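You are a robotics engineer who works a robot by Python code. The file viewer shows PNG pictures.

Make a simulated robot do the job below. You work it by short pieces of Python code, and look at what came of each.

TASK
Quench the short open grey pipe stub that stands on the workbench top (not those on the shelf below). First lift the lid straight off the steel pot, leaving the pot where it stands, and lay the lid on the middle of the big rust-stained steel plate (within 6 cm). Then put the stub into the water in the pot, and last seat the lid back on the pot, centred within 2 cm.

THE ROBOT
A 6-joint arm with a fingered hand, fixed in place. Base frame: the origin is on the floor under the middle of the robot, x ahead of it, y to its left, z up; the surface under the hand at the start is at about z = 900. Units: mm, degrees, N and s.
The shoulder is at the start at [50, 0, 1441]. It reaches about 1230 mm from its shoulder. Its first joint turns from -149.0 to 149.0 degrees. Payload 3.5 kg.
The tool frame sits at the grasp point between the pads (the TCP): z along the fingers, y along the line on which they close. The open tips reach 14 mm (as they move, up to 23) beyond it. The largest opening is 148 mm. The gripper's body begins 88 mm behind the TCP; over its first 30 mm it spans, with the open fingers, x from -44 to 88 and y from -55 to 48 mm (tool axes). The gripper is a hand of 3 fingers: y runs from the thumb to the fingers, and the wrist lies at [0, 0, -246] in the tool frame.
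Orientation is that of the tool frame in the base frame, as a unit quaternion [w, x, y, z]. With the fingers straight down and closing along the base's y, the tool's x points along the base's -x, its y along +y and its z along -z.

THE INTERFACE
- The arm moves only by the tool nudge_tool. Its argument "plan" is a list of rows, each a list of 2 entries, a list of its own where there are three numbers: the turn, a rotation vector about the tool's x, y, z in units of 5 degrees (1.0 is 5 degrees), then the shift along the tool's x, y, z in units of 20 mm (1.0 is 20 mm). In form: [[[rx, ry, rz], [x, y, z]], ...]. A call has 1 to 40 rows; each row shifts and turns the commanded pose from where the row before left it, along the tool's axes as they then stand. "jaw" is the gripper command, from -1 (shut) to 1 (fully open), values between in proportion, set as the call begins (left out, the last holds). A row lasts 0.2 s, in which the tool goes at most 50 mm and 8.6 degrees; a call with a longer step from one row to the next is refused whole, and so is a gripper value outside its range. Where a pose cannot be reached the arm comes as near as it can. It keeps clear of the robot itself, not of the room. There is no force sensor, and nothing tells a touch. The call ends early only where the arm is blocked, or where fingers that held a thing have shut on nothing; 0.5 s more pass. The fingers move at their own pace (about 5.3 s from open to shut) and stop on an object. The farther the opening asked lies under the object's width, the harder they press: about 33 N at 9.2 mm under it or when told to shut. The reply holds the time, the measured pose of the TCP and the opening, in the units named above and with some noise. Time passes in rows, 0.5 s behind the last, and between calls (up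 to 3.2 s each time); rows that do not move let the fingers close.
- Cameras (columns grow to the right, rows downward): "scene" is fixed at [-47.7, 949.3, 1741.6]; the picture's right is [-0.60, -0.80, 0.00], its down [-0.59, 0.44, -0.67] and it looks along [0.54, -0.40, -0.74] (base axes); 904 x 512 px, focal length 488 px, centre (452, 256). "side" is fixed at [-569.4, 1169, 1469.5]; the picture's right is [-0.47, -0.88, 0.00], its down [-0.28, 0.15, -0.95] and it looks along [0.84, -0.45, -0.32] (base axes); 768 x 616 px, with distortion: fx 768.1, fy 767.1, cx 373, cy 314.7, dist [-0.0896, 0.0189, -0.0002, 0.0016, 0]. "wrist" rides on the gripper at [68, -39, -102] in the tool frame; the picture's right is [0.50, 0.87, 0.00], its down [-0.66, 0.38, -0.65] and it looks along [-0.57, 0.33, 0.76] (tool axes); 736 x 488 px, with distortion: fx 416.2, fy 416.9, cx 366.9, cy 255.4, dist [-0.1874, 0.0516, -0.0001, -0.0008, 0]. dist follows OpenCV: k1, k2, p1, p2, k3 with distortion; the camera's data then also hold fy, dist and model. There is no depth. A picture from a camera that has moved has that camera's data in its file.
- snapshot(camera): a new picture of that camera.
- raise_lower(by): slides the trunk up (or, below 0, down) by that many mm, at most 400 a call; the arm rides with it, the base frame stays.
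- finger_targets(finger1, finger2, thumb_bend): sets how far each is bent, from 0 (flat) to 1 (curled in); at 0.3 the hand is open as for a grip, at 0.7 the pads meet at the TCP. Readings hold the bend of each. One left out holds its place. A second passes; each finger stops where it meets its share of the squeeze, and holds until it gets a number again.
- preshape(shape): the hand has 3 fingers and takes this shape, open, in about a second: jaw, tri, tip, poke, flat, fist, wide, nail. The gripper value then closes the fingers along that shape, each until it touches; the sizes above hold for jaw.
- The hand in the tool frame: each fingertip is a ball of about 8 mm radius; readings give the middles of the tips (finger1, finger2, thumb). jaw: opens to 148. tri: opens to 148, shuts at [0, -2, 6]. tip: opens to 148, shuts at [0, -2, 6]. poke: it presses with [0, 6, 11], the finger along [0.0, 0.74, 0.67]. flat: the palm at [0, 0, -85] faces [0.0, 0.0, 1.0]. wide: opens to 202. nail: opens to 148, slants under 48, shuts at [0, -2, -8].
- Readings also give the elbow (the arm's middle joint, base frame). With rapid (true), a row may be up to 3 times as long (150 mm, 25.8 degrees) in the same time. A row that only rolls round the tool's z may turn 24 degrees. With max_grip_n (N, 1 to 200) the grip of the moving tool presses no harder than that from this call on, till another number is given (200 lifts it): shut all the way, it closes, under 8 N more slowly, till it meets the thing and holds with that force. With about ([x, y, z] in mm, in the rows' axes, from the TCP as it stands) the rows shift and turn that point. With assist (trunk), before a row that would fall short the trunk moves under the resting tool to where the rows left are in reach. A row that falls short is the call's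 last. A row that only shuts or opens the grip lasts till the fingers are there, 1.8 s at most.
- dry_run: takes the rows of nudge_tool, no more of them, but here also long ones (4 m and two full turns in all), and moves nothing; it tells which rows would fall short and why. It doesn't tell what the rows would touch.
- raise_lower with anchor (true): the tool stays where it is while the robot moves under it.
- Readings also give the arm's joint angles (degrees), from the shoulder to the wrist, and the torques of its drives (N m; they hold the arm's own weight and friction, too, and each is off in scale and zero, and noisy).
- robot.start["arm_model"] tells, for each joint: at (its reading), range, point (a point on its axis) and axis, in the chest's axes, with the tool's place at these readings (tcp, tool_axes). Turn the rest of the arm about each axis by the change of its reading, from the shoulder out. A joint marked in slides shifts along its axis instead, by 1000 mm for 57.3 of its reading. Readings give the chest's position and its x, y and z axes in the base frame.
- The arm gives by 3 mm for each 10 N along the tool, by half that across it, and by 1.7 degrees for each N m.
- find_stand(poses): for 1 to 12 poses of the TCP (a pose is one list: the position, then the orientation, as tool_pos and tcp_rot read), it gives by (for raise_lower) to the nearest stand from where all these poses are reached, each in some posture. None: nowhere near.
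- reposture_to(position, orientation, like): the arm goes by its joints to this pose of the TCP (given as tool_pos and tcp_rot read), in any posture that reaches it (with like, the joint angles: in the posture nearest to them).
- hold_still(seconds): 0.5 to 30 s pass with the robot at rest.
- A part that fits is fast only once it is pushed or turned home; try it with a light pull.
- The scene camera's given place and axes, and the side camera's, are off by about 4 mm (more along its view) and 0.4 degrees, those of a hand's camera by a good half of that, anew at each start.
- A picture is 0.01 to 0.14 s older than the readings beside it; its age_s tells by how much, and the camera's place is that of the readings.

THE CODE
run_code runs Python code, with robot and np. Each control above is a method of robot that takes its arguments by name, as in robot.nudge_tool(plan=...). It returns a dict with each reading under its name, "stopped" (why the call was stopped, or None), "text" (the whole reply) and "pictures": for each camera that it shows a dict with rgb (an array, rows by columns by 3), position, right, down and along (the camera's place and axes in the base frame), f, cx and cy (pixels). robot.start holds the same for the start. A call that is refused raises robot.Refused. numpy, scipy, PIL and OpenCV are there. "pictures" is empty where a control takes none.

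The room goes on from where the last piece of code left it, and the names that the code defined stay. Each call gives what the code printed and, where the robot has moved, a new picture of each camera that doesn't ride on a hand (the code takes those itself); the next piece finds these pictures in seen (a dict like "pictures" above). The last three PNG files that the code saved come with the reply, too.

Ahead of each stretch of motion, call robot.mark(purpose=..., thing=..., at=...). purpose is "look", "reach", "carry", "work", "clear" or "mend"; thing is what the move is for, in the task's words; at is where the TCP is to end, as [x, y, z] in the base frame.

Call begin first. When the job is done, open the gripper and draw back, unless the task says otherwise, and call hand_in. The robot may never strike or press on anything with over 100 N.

Request:
begin()

```text
The code runs in /workdir/runs/start0.
time_s: 0.0
tool_pos: [426.0, 330.3, 1194.1]
tcp_rot: [0.001, 0.0, 1.0, 0.0]
opening: 148.1
shape: jaw
bend: [0.3, 0.3, 0.3]
fingertips: [[71.0, 40.7, 5.8], [-70.4, 40.5, 5.2], [0.8, -82.1, 6.1]]
joint angles: [-41.4, 0.0, 1.7, 1.7, 0.0, -90.0, -48.6]
joint torques: [0.04, -0.02, -0.21, 0.29, 0.0, -0.05, 0.0]
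elbow: [351.7, 265.7, 1440.2]
trunk travel left (down, up): [-956.0, 14.0]
chest position: [-0.8, -1.6, 1440.4]
chest axes: [[1.0, -0.0002, 0.0], [0.0002, 1.0, -0.0001], [0.0, 0.0001, 1.0]]
at 0 s; pictures: scene, side
```

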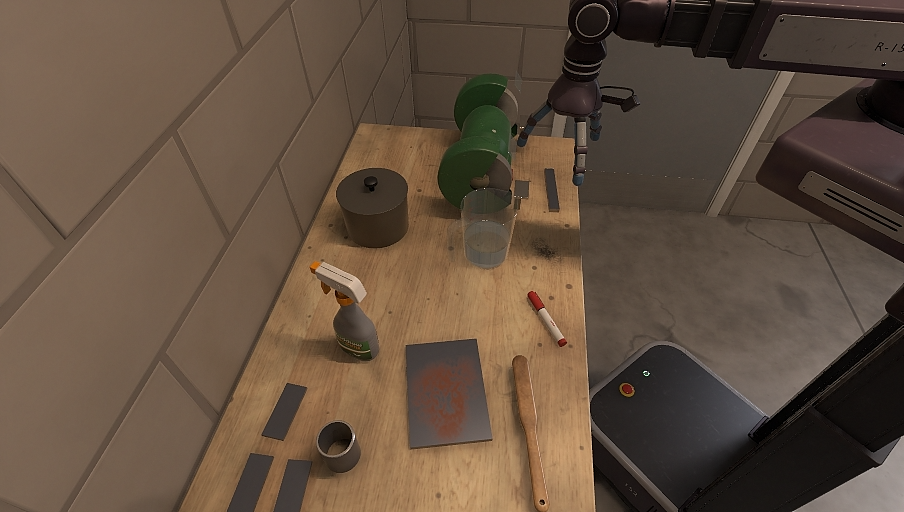

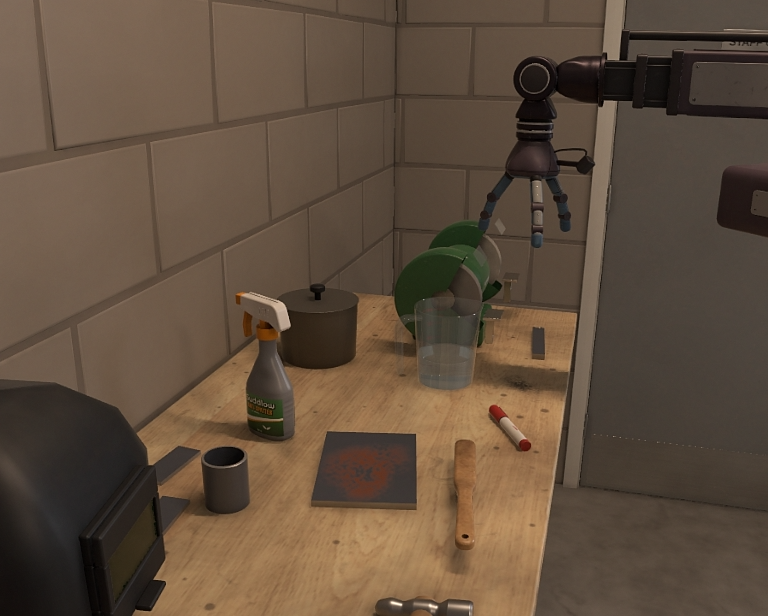

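```python
import numpy as np, cv2
from PIL import Image
s=robot.start
for k,v in s.items():
    if k!='pictures': print(k, v)
for k,p in s['pictures'].items():
    print(k,{a:b for a,b in p.items() if a!='rgb'})
w=robot.snapshot(camera='wrist')
print({a:b for a,b in w['pictures']['wrist'].items() if a!='rgb'})
Image.fromarray(w['pictures']['wrist']['rgb']).save('w0.png')
def crop(p,box,sc,name):
    im=Image.fromarray(p['rgb']).crop(box)
    im=im.resize((im.width*sc,im.height*sc),Image.BICUBIC); im.save(name)
crop(s['pictures']['scene'],(320,150,430,260),8,'a.png')
crop(s['pictures']['side'],(265,270,375,380),8,'b.png')
```

```text
stopped None
text time_s: 0.0
tool_pos: [426.0, 330.3, 1194.1]
tcp_rot: [0.001, 0.0, 1.0, 0.0]
opening: 148.1
shape: jaw
bend: [0.3, 0.3, 0.3]
fingertips: [[71.0, 40.7, 5.8], [-70.4, 40.5, 5.2], [0.8, -82.1, 6.1]]
joint angles: [-41.4, 0.0, 1.7, 1.7, 0.0, -90.0, -48.6]
joint torques: [0.04, -0.02, -0.21, 0.29, 0.0, -0.05, 0.0]
elbow: [351.7, 265.7, 1440.2]
trunk travel left (down, up): [-956.0, 14.0]
chest position: [-0.8, -1.6, 1440.4]
chest axes: [[1.0, -0.0002, 0.0], [0.0002, 1.0, -0.0001], [0.0, 0.0001, 1.0]]
time_s 0.0
tool_pos [426.0, 330.3, 1194.1]
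tcp_rot [0.001, 0.0, 1.0, 0.0]
opening 148.1
shape jaw
bend [0.3, 0.3, 0.3]
fingertips [[71.0, 40.7, 5.8], [-70.4, 40.5, 5.2], [0.8, -82.1, 6.1]]
joint angles [-41.4, 0.0, 1.7, 1.7, 0.0, -90.0, -48.6]
joint torques [0.04, -0.02, -0.21, 0.29, 0.0, -0.05, 0.0]
elbow [351.7, 265.7, 1440.2]
trunk travel left (down, up) [-956.0, 14.0]
chest position [-0.8, -1.6, 1440.4]
chest axes [[1.0, -0.0002, 0.0], [0.0002, 1.0, -0.0001], [0.0, 0.0001, 1.0]]
arm_model {'at': [-41.36, 0.0, 1.73, 1.73, 0.0, -90.0, -48.62], 'range': [[-147.0, 147.0], [0.0, 0.0], [0.0, 16.0], [0.0, 16.0], [-164.0, 164.0], [-115.0, 115.0], [-172.0, 172.0]], 'point': [[50.1, -0.1, -109.9], [50.1, -0.1, 0.1], [313.0, 231.3, 0.1], [350.7, 264.5, 0.1], [350.7, 264.5, 0.1], [425.8, 330.6, 0.1], [425.8, 330.6, -64.9]], 'axis': [[0.0, 0.0001, -1.0], [0.0, 0.0, 0.0], [0.7506, 0.6608, 0.0], [0.7506, 0.6608, 0.0], [0.7506, 0.6608, 0.0], [0.6608, -0.7506, -0.0001], [0.0, 0.0001, -1.0]], 'slides': [False, False, True, True, False, False, False], 'tcp': [425.7, 330.6, -245.6], 'tool_axes': [[-1.0, 0.0002, 0.0], [0.0003, 1.0, 0.0001], [0.0, 0.0001, -1.0]]}
scene {'position': array([ -47.7,  949.3, 1741.6]), 'right': array([-0.599 , -0.8007,  0.    ]), 'down': array([-0.5918,  0.4427, -0.6736]), 'along': array([ 0.5394, -0.4035, -0.7391]), 'f': 487.8, 'cx': 452.0, 'cy': 256.0, 'age_s': 0.089}
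wrist {'position': array([ 357.6,  290.7, 1296.9]), 'right': array([-4.994e-01,  8.664e-01,  6.000e-04]), 'down': array([0.6558, 0.3775, 0.6537]), 'along': array([ 0.5661,  0.3268, -0.7568]), 'f': 416.2, 'cx': 366.9, 'cy': 255.4, 'fy': 416.9, 'dist': array([-1.874e-01,  5.160e-02, -1.000e-04, -8.000e-04,  0.000e+00]), 'model': 'radial', 'age_s': 0.045}
side {'position': array([-569.4, 1169. , 1469.5]), 'right': array([-0.474 , -0.8805,  0.    ]), 'down': array([-0.2779,  0.1496, -0.9489]), 'along': array([ 0.8355, -0.4498, -0.3157]), 'f': 768.1, 'cx': 373.0, 'cy': 314.7, 'fy': 767.1, 'dist': array([-0.0896,  0.0189, -0.0002,  0.0016,  0.    ]), 'model': 'radial', 'age_s': 0.076}
{'position': array([ 357.6,  290.7, 1296.9]), 'right': array([-4.994e-01,  8.664e-01,  6.000e-04]), 'down': array([0.6558, 0.3775, 0.6537]), 'along': array([ 0.5661,  0.3268, -0.7568]), 'f': 416.2, 'cx': 366.9, 'cy': 255.4, 'fy': 416.9, 'dist': array([-1.874e-01,  5.160e-02, -1.000e-04, -8.000e-04,  0.000e+00]), 'model': 'radial', 'age_s': 0.045}
at 0 s; pictures: w0.png, a.png, b.png
```

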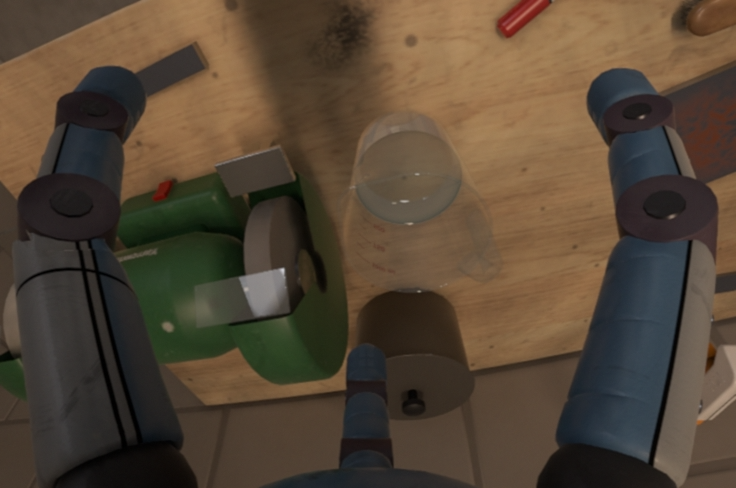

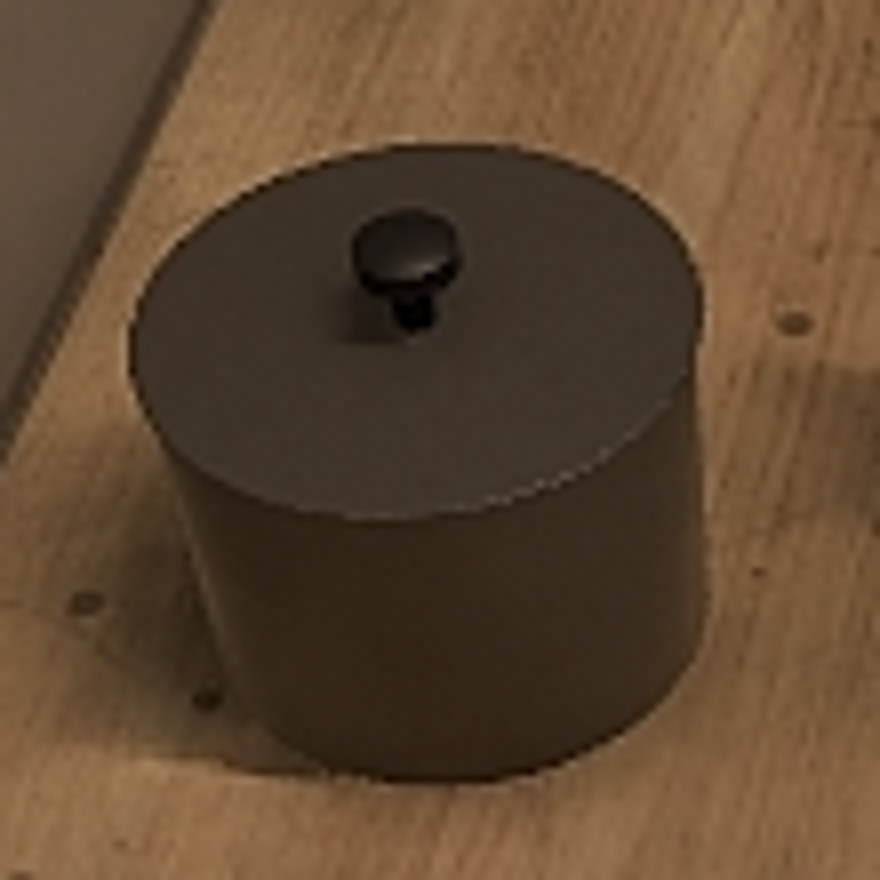

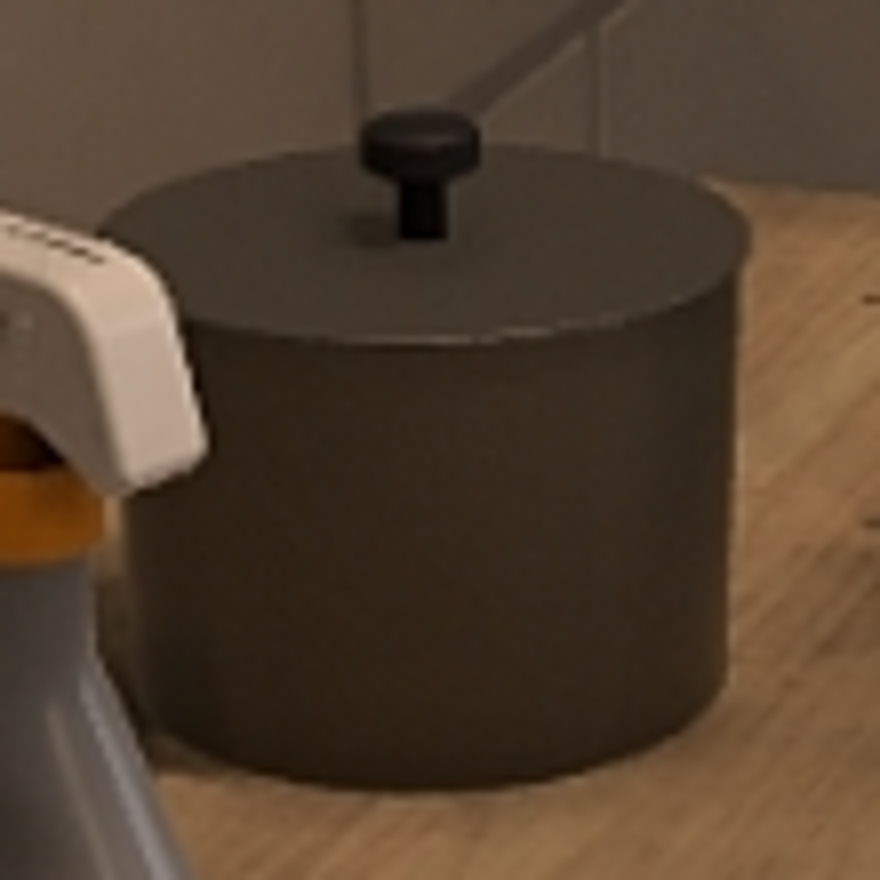

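```python
from scipy.spatial.transform import Rotation as Rot
from scipy.optimize import least_squares
P0=dict(s['pictures']); P0['wrist']=w['pictures']['wrist']
def KD(p):
    return np.array([[p['f'],0,p['cx']],[0,p.get('fy',p['f']),p['cy']],[0,0,1.]]), np.array(p.get('dist',np.zeros(5)),float)
def RC(p): return np.array([p['right'],p['down'],p['along']])
def ray(p,uv):
    K,D=KD(p)
    xy=cv2.undistortPointsIter(np.array(uv,float).reshape(1,1,2),K,D,None,None,(3,100,1e-9)).ravel()
    d=RC(p).T@np.array([xy[0],xy[1],1]); return np.array(p['position']),d/np.linalg.norm(d)
def proj(p,X):
    X=np.atleast_2d(np.array(X,float)); K,D=KD(p)
    Xc=(X-p['position'])@RC(p).T
    return cv2.projectPoints(Xc,np.zeros(3),np.zeros(3),K,D)[0].reshape(-1,2)
def onz(p,uv,z):
    o,d=ray(p,uv); return o+d*(z-o[2])/d[2]
def tri(obs):
    A=np.zeros((3,3));b=np.zeros(3);rs=[ray(p,uv) for p,uv in obs]
    for o,d in rs:
        M=np.eye(3)-np.outer(d,d);A+=M;b+=M@o
    X=np.linalg.solve(A,b)
    return X.round(1),[round(float(np.linalg.norm(np.cross(X-o,d))),1) for o,d in rs]
sc,sd,wr=P0['scene'],P0['side'],P0['wrist']
print('knob',tri([(sc,(320+406/8,150+248/8)),(sd,(265+420/8,270+140/8))]))
print('knob',tri([(sc,(320+406/8,150+248/8)),(sd,(265+420/8,270+140/8)),(wr,(414,408))]))
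print('stem',tri([(sc,(320+416/8,150+320/8)),(sd,(265+423/8,270+235/8))]))
for a,b in [((406,345),(326,432)),((476.5,339),(417,433)),((492,438),(417,503)),((410,446),(312,501))]:
    print('plate',tri([(sc,a),(sd,b)]))
print('stub top',tri([(sc,(336,439)),(sd,(225,457))]))
print('marker end',tri([(sc,(531,294)),(sd,(493,409)),(wr,(504,29))]))
print('spray nozzle',tri([(sc,(313,267)),(sd,(238,298))]))
crop(sc,(300,405,380,485),10,'a.png')
crop(sd,(185,440,265,520),10,'b.png')
crop(sc,(290,160,590,460),3,'c.png')
```

```text
knob (array([ 752.2,  579.9, 1045.7]), [1.0, 1.0])
knob (array([ 746.5,  581.3, 1044. ]), [5.0, 3.8, 8.3])
stem (array([ 749.3,  581.3, 1022.3]), [0.7, 0.7])
plate (array([423.3, 714.7, 911.9]), [3.7, 3.7])
plate (array([348.9, 594.2, 914.5]), [1.9, 1.9])
plate (array([178.8, 697.2, 912.7]), [2.5, 2.5])
plate (array([252.4, 816.8, 910.3]), [2.3, 2.3])
stub top (array([308.9, 915. , 974.3]), [2.3, 2.3])
marker end (array([362.9, 432.2, 914.6]), [4.0, 5.6, 5.5])
spray nozzle (array([ 527.7,  814.3, 1119.4]), [1.5, 1.5])
at 0 s; pictures: a.png, b.png, c.png
```

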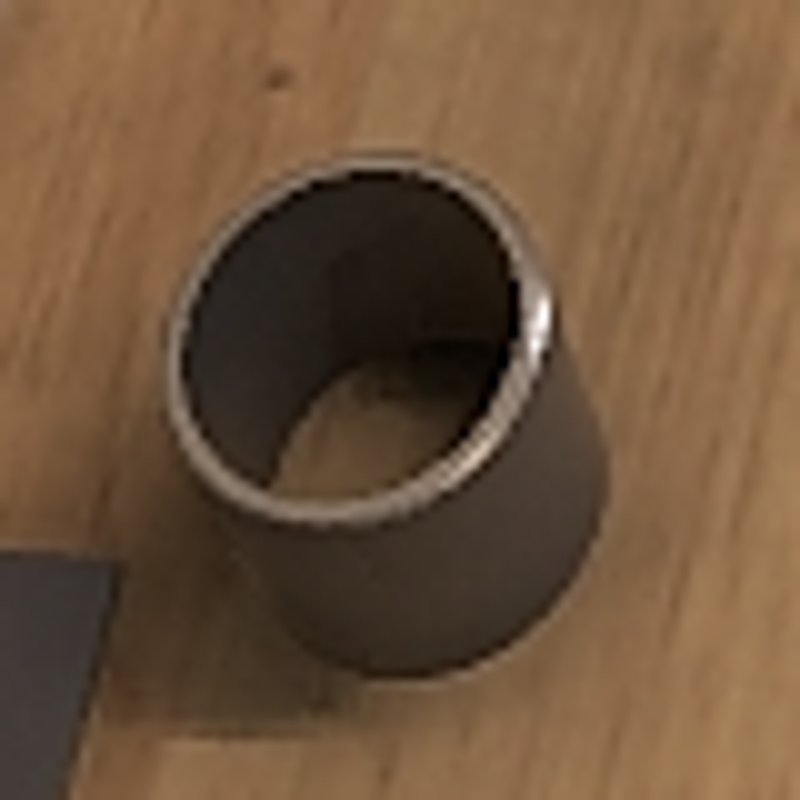

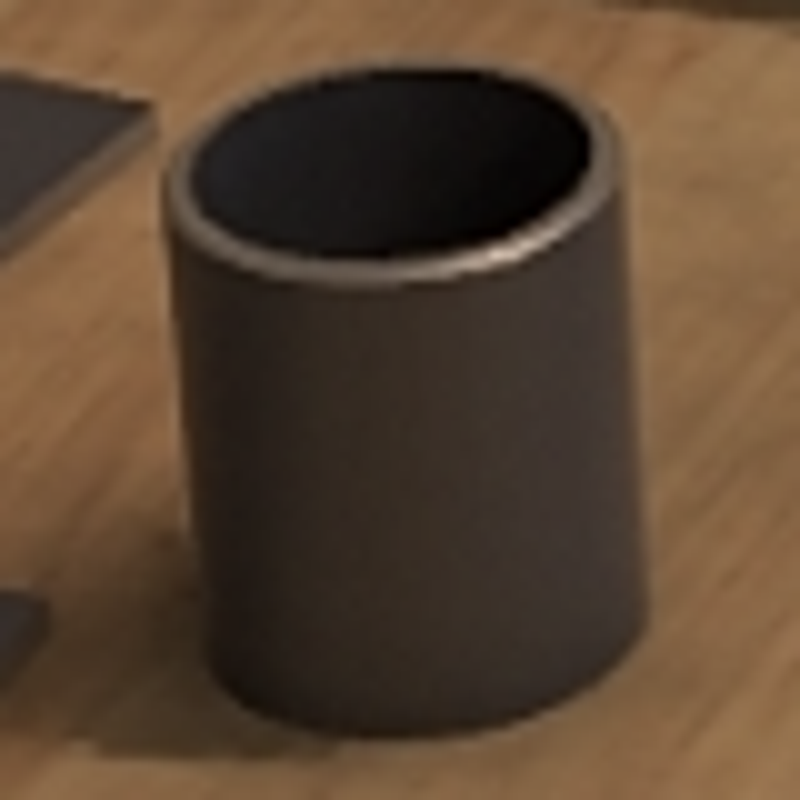

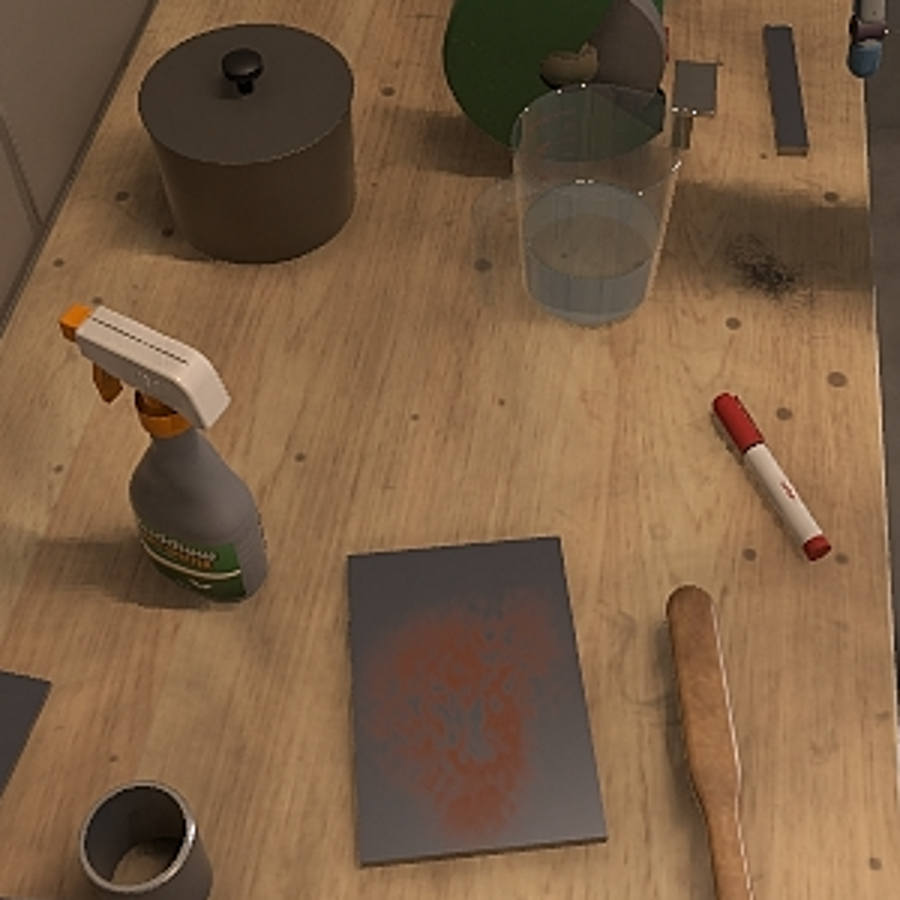

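```python
def fitcirc(p,pts,z):
    Q=np.array([onz(p,uv,z)[:2] for uv in pts])
    r=least_squares(lambda a:np.linalg.norm(Q-a[:2],axis=1)-a[2],[*Q.mean(0),50]); return r.x.round(1),np.abs(r.fun).max().round(1)
def cp(o,k,L): return [(o[0]+x/k,o[1]+y/k) for x,y in L]
lid_sc=cp((320,150),8,[(128,355),(200,228),(300,167),(450,143),(600,175),(680,240),(705,310),(660,412),(550,483),(400,518),(250,497),(160,430)])
lid_sd=cp((265,270),8,[(100,232),(200,175),(330,148),(520,146),(650,169),(752,235),(650,312),(440,343),(250,331)])
bot_sc=cp((320,150),8,[(260,712),(340,767),(440,785),(560,767),(660,705),(705,635)])
bot_sd=cp((265,270),8,[(170,735),(280,778),(430,793),(580,775),(690,730),(724,690)])
for z in (1010,1015,1020,1025): print('lid',z,fitcirc(sc,lid_sc,z),fitcirc(sd,lid_sd,z))
for z in (895,900,905): print('bot',z,fitcirc(sc,bot_sc,z),fitcirc(sd,bot_sd,z))
st_sc=cp((300,405),10,[(166,370),(200,260),(280,183),(385,153),(490,195),(552,310),(510,430),(420,505),(320,530),(215,485)])
st_sd=cp((185,440),10,[(165,195),(230,110),(330,68),(430,57),(550,80),(622,155),(560,240),(380,287),(240,265)])
sb_sc=cp((300,405),10,[(300,640),(400,682),(500,655),(580,570),(610,480)])
sb_sd=cp((185,440),10,[(212,670),(290,725),(400,741),(520,722),(610,675),(648,620)])
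for z in (965,970,975,980): print('stubtop',z,fitcirc(sc,st_sc,z),fitcirc(sd,st_sd,z))
for z in (895,900,905): print('stubbot',z,fitcirc(sc,sb_sc,z),fitcirc(sd,sb_sd,z))
def Rq(q): return Rot.from_quat([q[1],q[2],q[3],q[0]])
def tips(r): return np.array(r['tool_pos'])+Rq(r['tcp_rot']).apply(r['fingertips'])
def overlay(p,box,k,X,name):
    im=np.array(Image.fromarray(p['rgb']).crop(box).resize(((box[2]-box[0])*k,(box[3]-box[1])*k),Image.BICUBIC))
    for u,v in proj(p,X): cv2.circle(im,(int((u-box[0])*k),int((v-box[1])*k)),2,(0,255,0),-1)
    Image.fromarray(im).save(name)
X=np.vstack([tips(s),[426,330.3,1440],wr['position']])
overlay(sc,(500,0,660,200),5,X,'a.png'); overlay(sd,(460,50,620,260),5,X,'b.png')
overlay(wr,(0,0,736,488),2,X[:3],'c.png')
```

```text
lid 1010 (array([761.8, 574.3,  82.8]), np.float64(1.5)) (array([783.2, 566.9,  83.8]), np.float64(2.1))
lid 1015 (array([756.3, 576.8,  82.3]), np.float64(1.4)) (array([768.5, 573.5,  82.8]), np.float64(2.1))
lid 1020 (array([750.8, 579.4,  81.7]), np.float64(1.4)) (array([753.7, 580. ,  81.9]), np.float64(2.1))
lid 1025 (array([745.2, 581.9,  81.2]), np.float64(1.4)) (array([739. , 586.6,  81. ]), np.float64(2.0))
bot 895 (array([758.1, 573.3,  73.7]), np.float64(0.4)) (array([771. , 571.6,  73.8]), np.float64(0.6))
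bot 900 (array([753.4, 575.5,  73.3]), np.float64(0.4)) (array([759.4, 576.8,  73.1]), np.float64(0.6))
bot 905 (array([748.6, 577.7,  72.8]), np.float64(0.4)) (array([747.7, 582. ,  72.5]), np.float64(0.6))
stubtop 965 (array([313. , 912.5,  30.3]), np.float64(0.9)) (array([327.1, 912.7,  31. ]), np.float64(0.8))
stubtop 970 (array([310.7, 912.7,  30.1]), np.float64(0.9)) (array([318.2, 915.2,  30.6]), np.float64(0.8))
stubtop 975 (array([308.4, 913. ,  29.9]), np.float64(0.8)) (array([309.4, 917.8,  30.3]), np.float64(0.8))
stubtop 980 (array([306.1, 913.2,  29.7]), np.float64(0.8)) (array([300.5, 920.3,  30. ]), np.float64(0.8))
stubbot 895 (array([313.1, 912.2,  30.1]), np.float64(0.5)) (array([327.4, 912.9,  30.4]), np.float64(0.2))
stubbot 900 (array([311. , 912.5,  29.9]), np.float64(0.5)) (array([319.6, 915.1,  30.1]), np.float64(0.2))
stubbot 905 (array([308.8, 912.7,  29.8]), np.float64(0.5)) (array([311.8, 917.3,  29.9]), np.float64(0.2))
at 0 s; pictures: a.png, b.png, c.png
```

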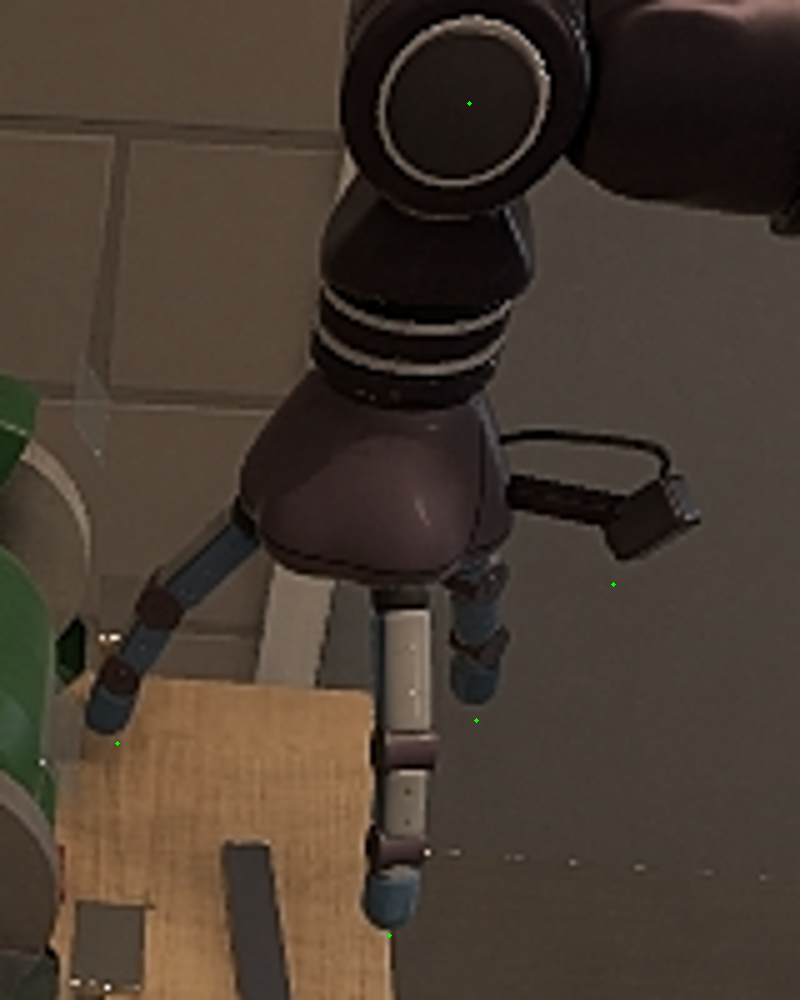

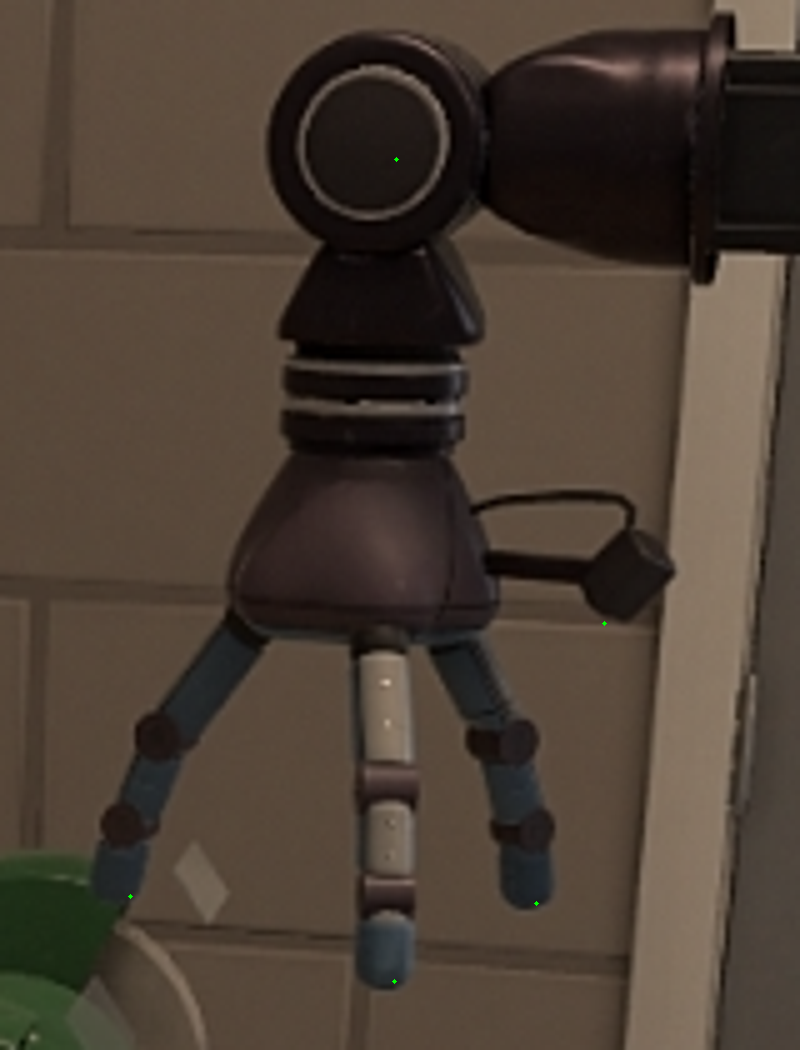

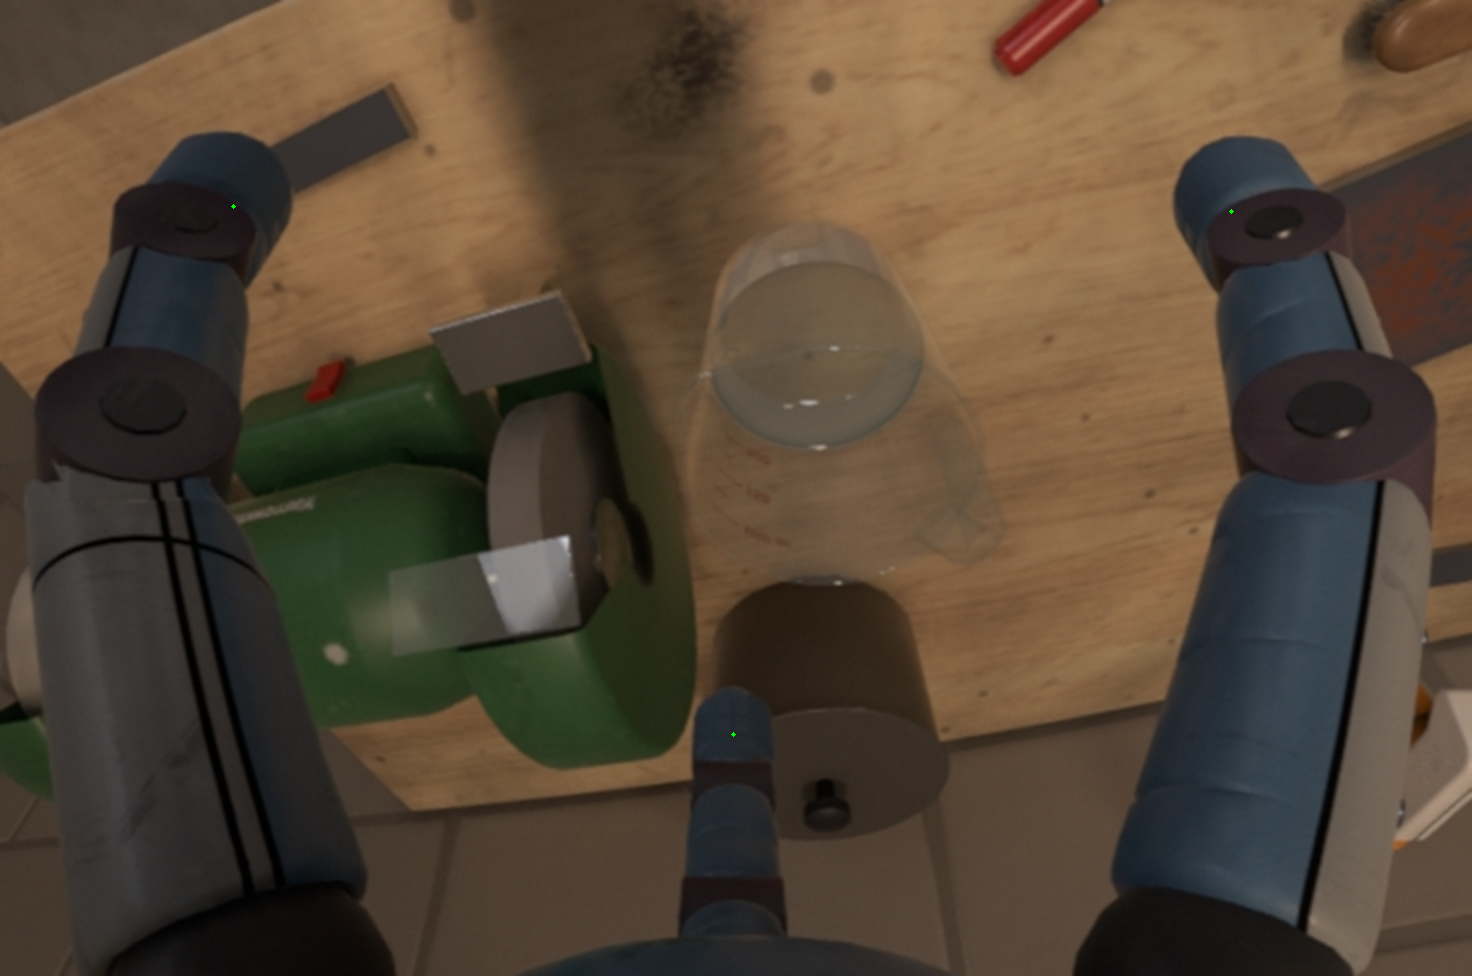

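```python
print('jug top',tri([(sc,(489,203)),(sd,(449,307))]))
print('jug bottom',onz(sc,(486,252),902),onz(sd,(445,379),902))
print('jug handle',tri([(sc,(450,228)),(sd,(398,320)),(wr,(487,272))]))
print('spray back',tri([(sc,(363,294)),(sd,(287,322))]))
print('spray top',tri([(sc,(352,281)),(sd,(276,302))]))
print('spray neck',tri([(sc,(344,299)),(sd,(267,333))]))
print('spray bot',onz(sc,(362,345),902),onz(sd,(272,430),902), onz(sc,(378,352),902),onz(sd,(294,432),902))
print('grinder top',tri([(sc,(476,143)),(sd,(442,250))]))
print('bench back',onz(sc,(360,124),902),onz(sc,(181,511),902))
print('brush',onz(sc,(513,360),915),onz(sc,(525,430),915))
for plan in ([[[0,0,0],[-16.2,12.5,0]],[[0,0,0],[0,0,3]],[[0,0,0],[0,0,4.4]]],
             [[[0,0,0],[6.2,18.8,0]],[[0,0,0],[0,0,12.5]],[[0,0,0],[-0.4,10.5,-1]]]):
    print(robot.dry_run(plan=plan)['text'])
print(robot.find_stand(poses=[[750,580,1045,0,0,1,0],[309,915,960,0,0,1,0],[301,706,940,0,0,1,0]])['text'])
```

```text
jug top (array([ 540.9,  411.4, 1040. ]), [1.8, 1.8])
jug bottom [527.42856381 419.45196841 902.        ] [532.64203666 422.7509163  902.        ]
jug handle (array([ 532.8,  518.9, 1029.2]), [4.1, 7.6, 10.8])
spray back (array([ 442.1,  769. , 1098.6]), [0.8, 0.8])
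spray top (array([ 454.2,  779.3, 1128.1]), [2.0, 2.0])
spray neck (array([ 468. ,  793.2, 1077.1]), [0.4, 0.4])
spray bot [480.15895403 778.84947137 902.        ] [489.35179109 784.52055416 902.        ] [447.20067392 761.56169316 902.        ] [466.18718827 755.74645147 902.        ]
grinder top (array([ 642.1,  366.5, 1119.8]), [1.0, 1.0])
bench back [1177.44510954  387.95687924  902.        ] [ 385.33172779 1159.16160056  902.        ]
brush [269.11461958 566.07117262 915.        ] [153.73209587 640.8885545  915.        ]
would fall short: row 2, 3 (row 2: the arm can't take that pose from this posture; short by 60.0 mm and 0.0 degrees; no clear posture reaches the last pose from here; with assist the robot looks for a place from which the rows are in reach)
fingertips at the last pose, as now bent (base frame): [[679.0, 622.0, 1041.0], [821.0, 622.0, 1041.0], [750.0, 499.0, 1041.0]]
would fall short: row 2, 3 (row 2: the arm can't take that pose from this posture; short by 251.0 mm and 0.0 degrees; no clear posture reaches the last pose from here; with assist the robot looks for a place from which the rows are in reach)
fingertips at the last pose, as now bent (base frame): [[239.0, 958.0, 959.0], [381.0, 958.0, 959.0], [310.0, 835.0, 959.0]]
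by: None
at 0 s; pictures: scene, side
```

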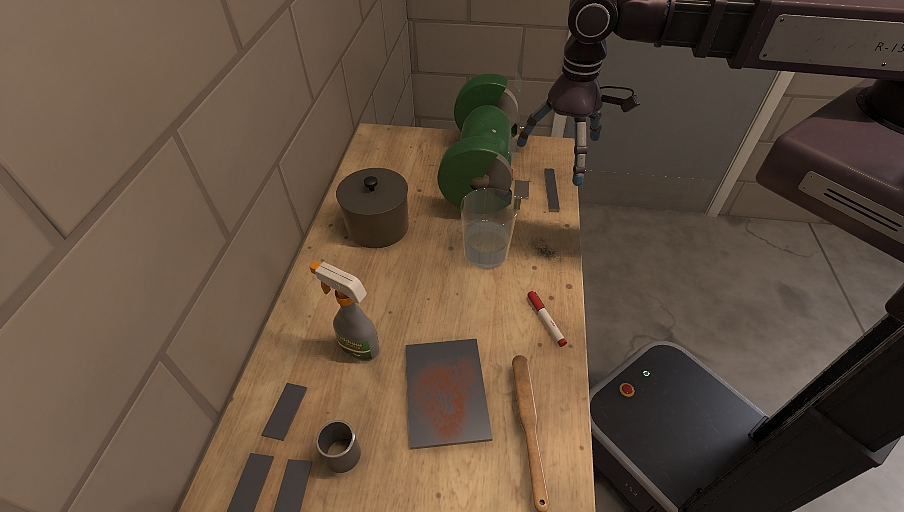

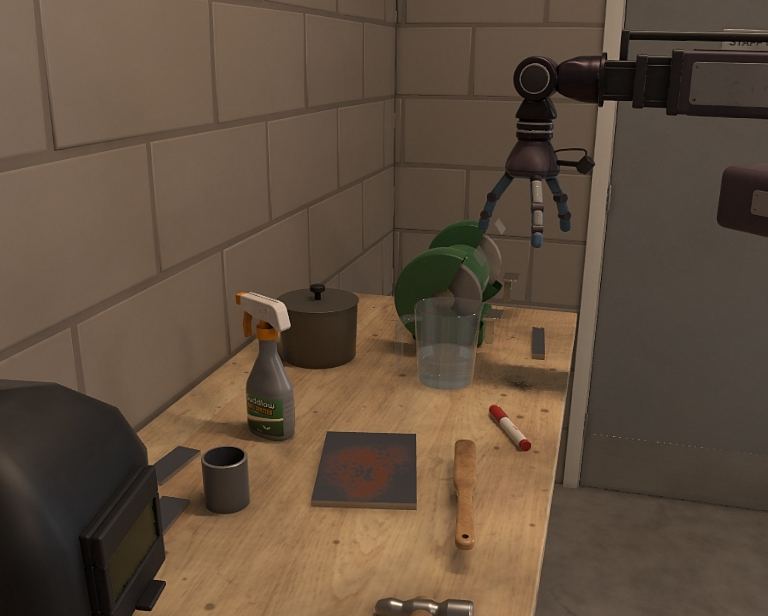

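```python
for dz in (2,5,10,20,30,45):
    print(dz,robot.dry_run(plan=[[[0,0,0],[0,0,dz/20]]])['text'][:200])
print(robot.dry_run(plan=[[[0,0,0],[-1,1,0.25]]]*12)['text'])
crop(sc,(420,150,600,370),6,'a.png')
crop(sd,(380,300,590,520),6,'b.png')
crop(sd,(130,380,430,540),5,'c.png')
```

```text
2 every row is in reach
fingertips at the last pose, as now bent (base frame): [[355.0, 372.0, 1187.0], [497.0, 372.0, 1187.0], [426.0, 249.0, 1187.0]]
5 would fall short: row 1 (row 1: the arm can't take that pose from this posture; short by 5.0 mm and 0.0 degrees; no clear posture reaches the last pose from here; with assist the robot looks for a pla
10 would fall short: row 1 (row 1: the arm can't take that pose from this posture; short by 10.0 mm and 0.0 degrees; no clear posture reaches the last pose from here; with assist the robot looks for a pl
20 would fall short: row 1 (row 1: the arm can't take that pose from this posture; short by 20.0 mm and 0.0 degrees; no clear posture reaches the last pose from here; with assist the robot looks for a pl
30 would fall short: row 1 (row 1: the arm can't take that pose from this posture; short by 30.0 mm and 0.0 degrees; no clear posture reaches the last pose from here; with assist the robot looks for a pl
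45 would fall short: row 1 (row 1: the arm can't take that pose from this posture; short by 44.0 mm and 0.0 degrees; no clear posture reaches the last pose from here; with assist the robot looks for a pl
would fall short: row 1, 2, 3, 4, 5, 6, 7, 8, 9, 10, 11, 12 (row 1: the arm can't take that pose from this posture; short by 19.0 mm and 0.0 degrees; no clear posture reaches the last pose from here; with assist the robot looks for a place from which the rows are in reach)
fingertips at the last pose, as now bent (base frame): [[595.0, 612.0, 1129.0], [737.0, 612.0, 1129.0], [666.0, 489.0, 1129.0]]
at 0 s; pictures: scene, side, a.png, b.png, c.png
```

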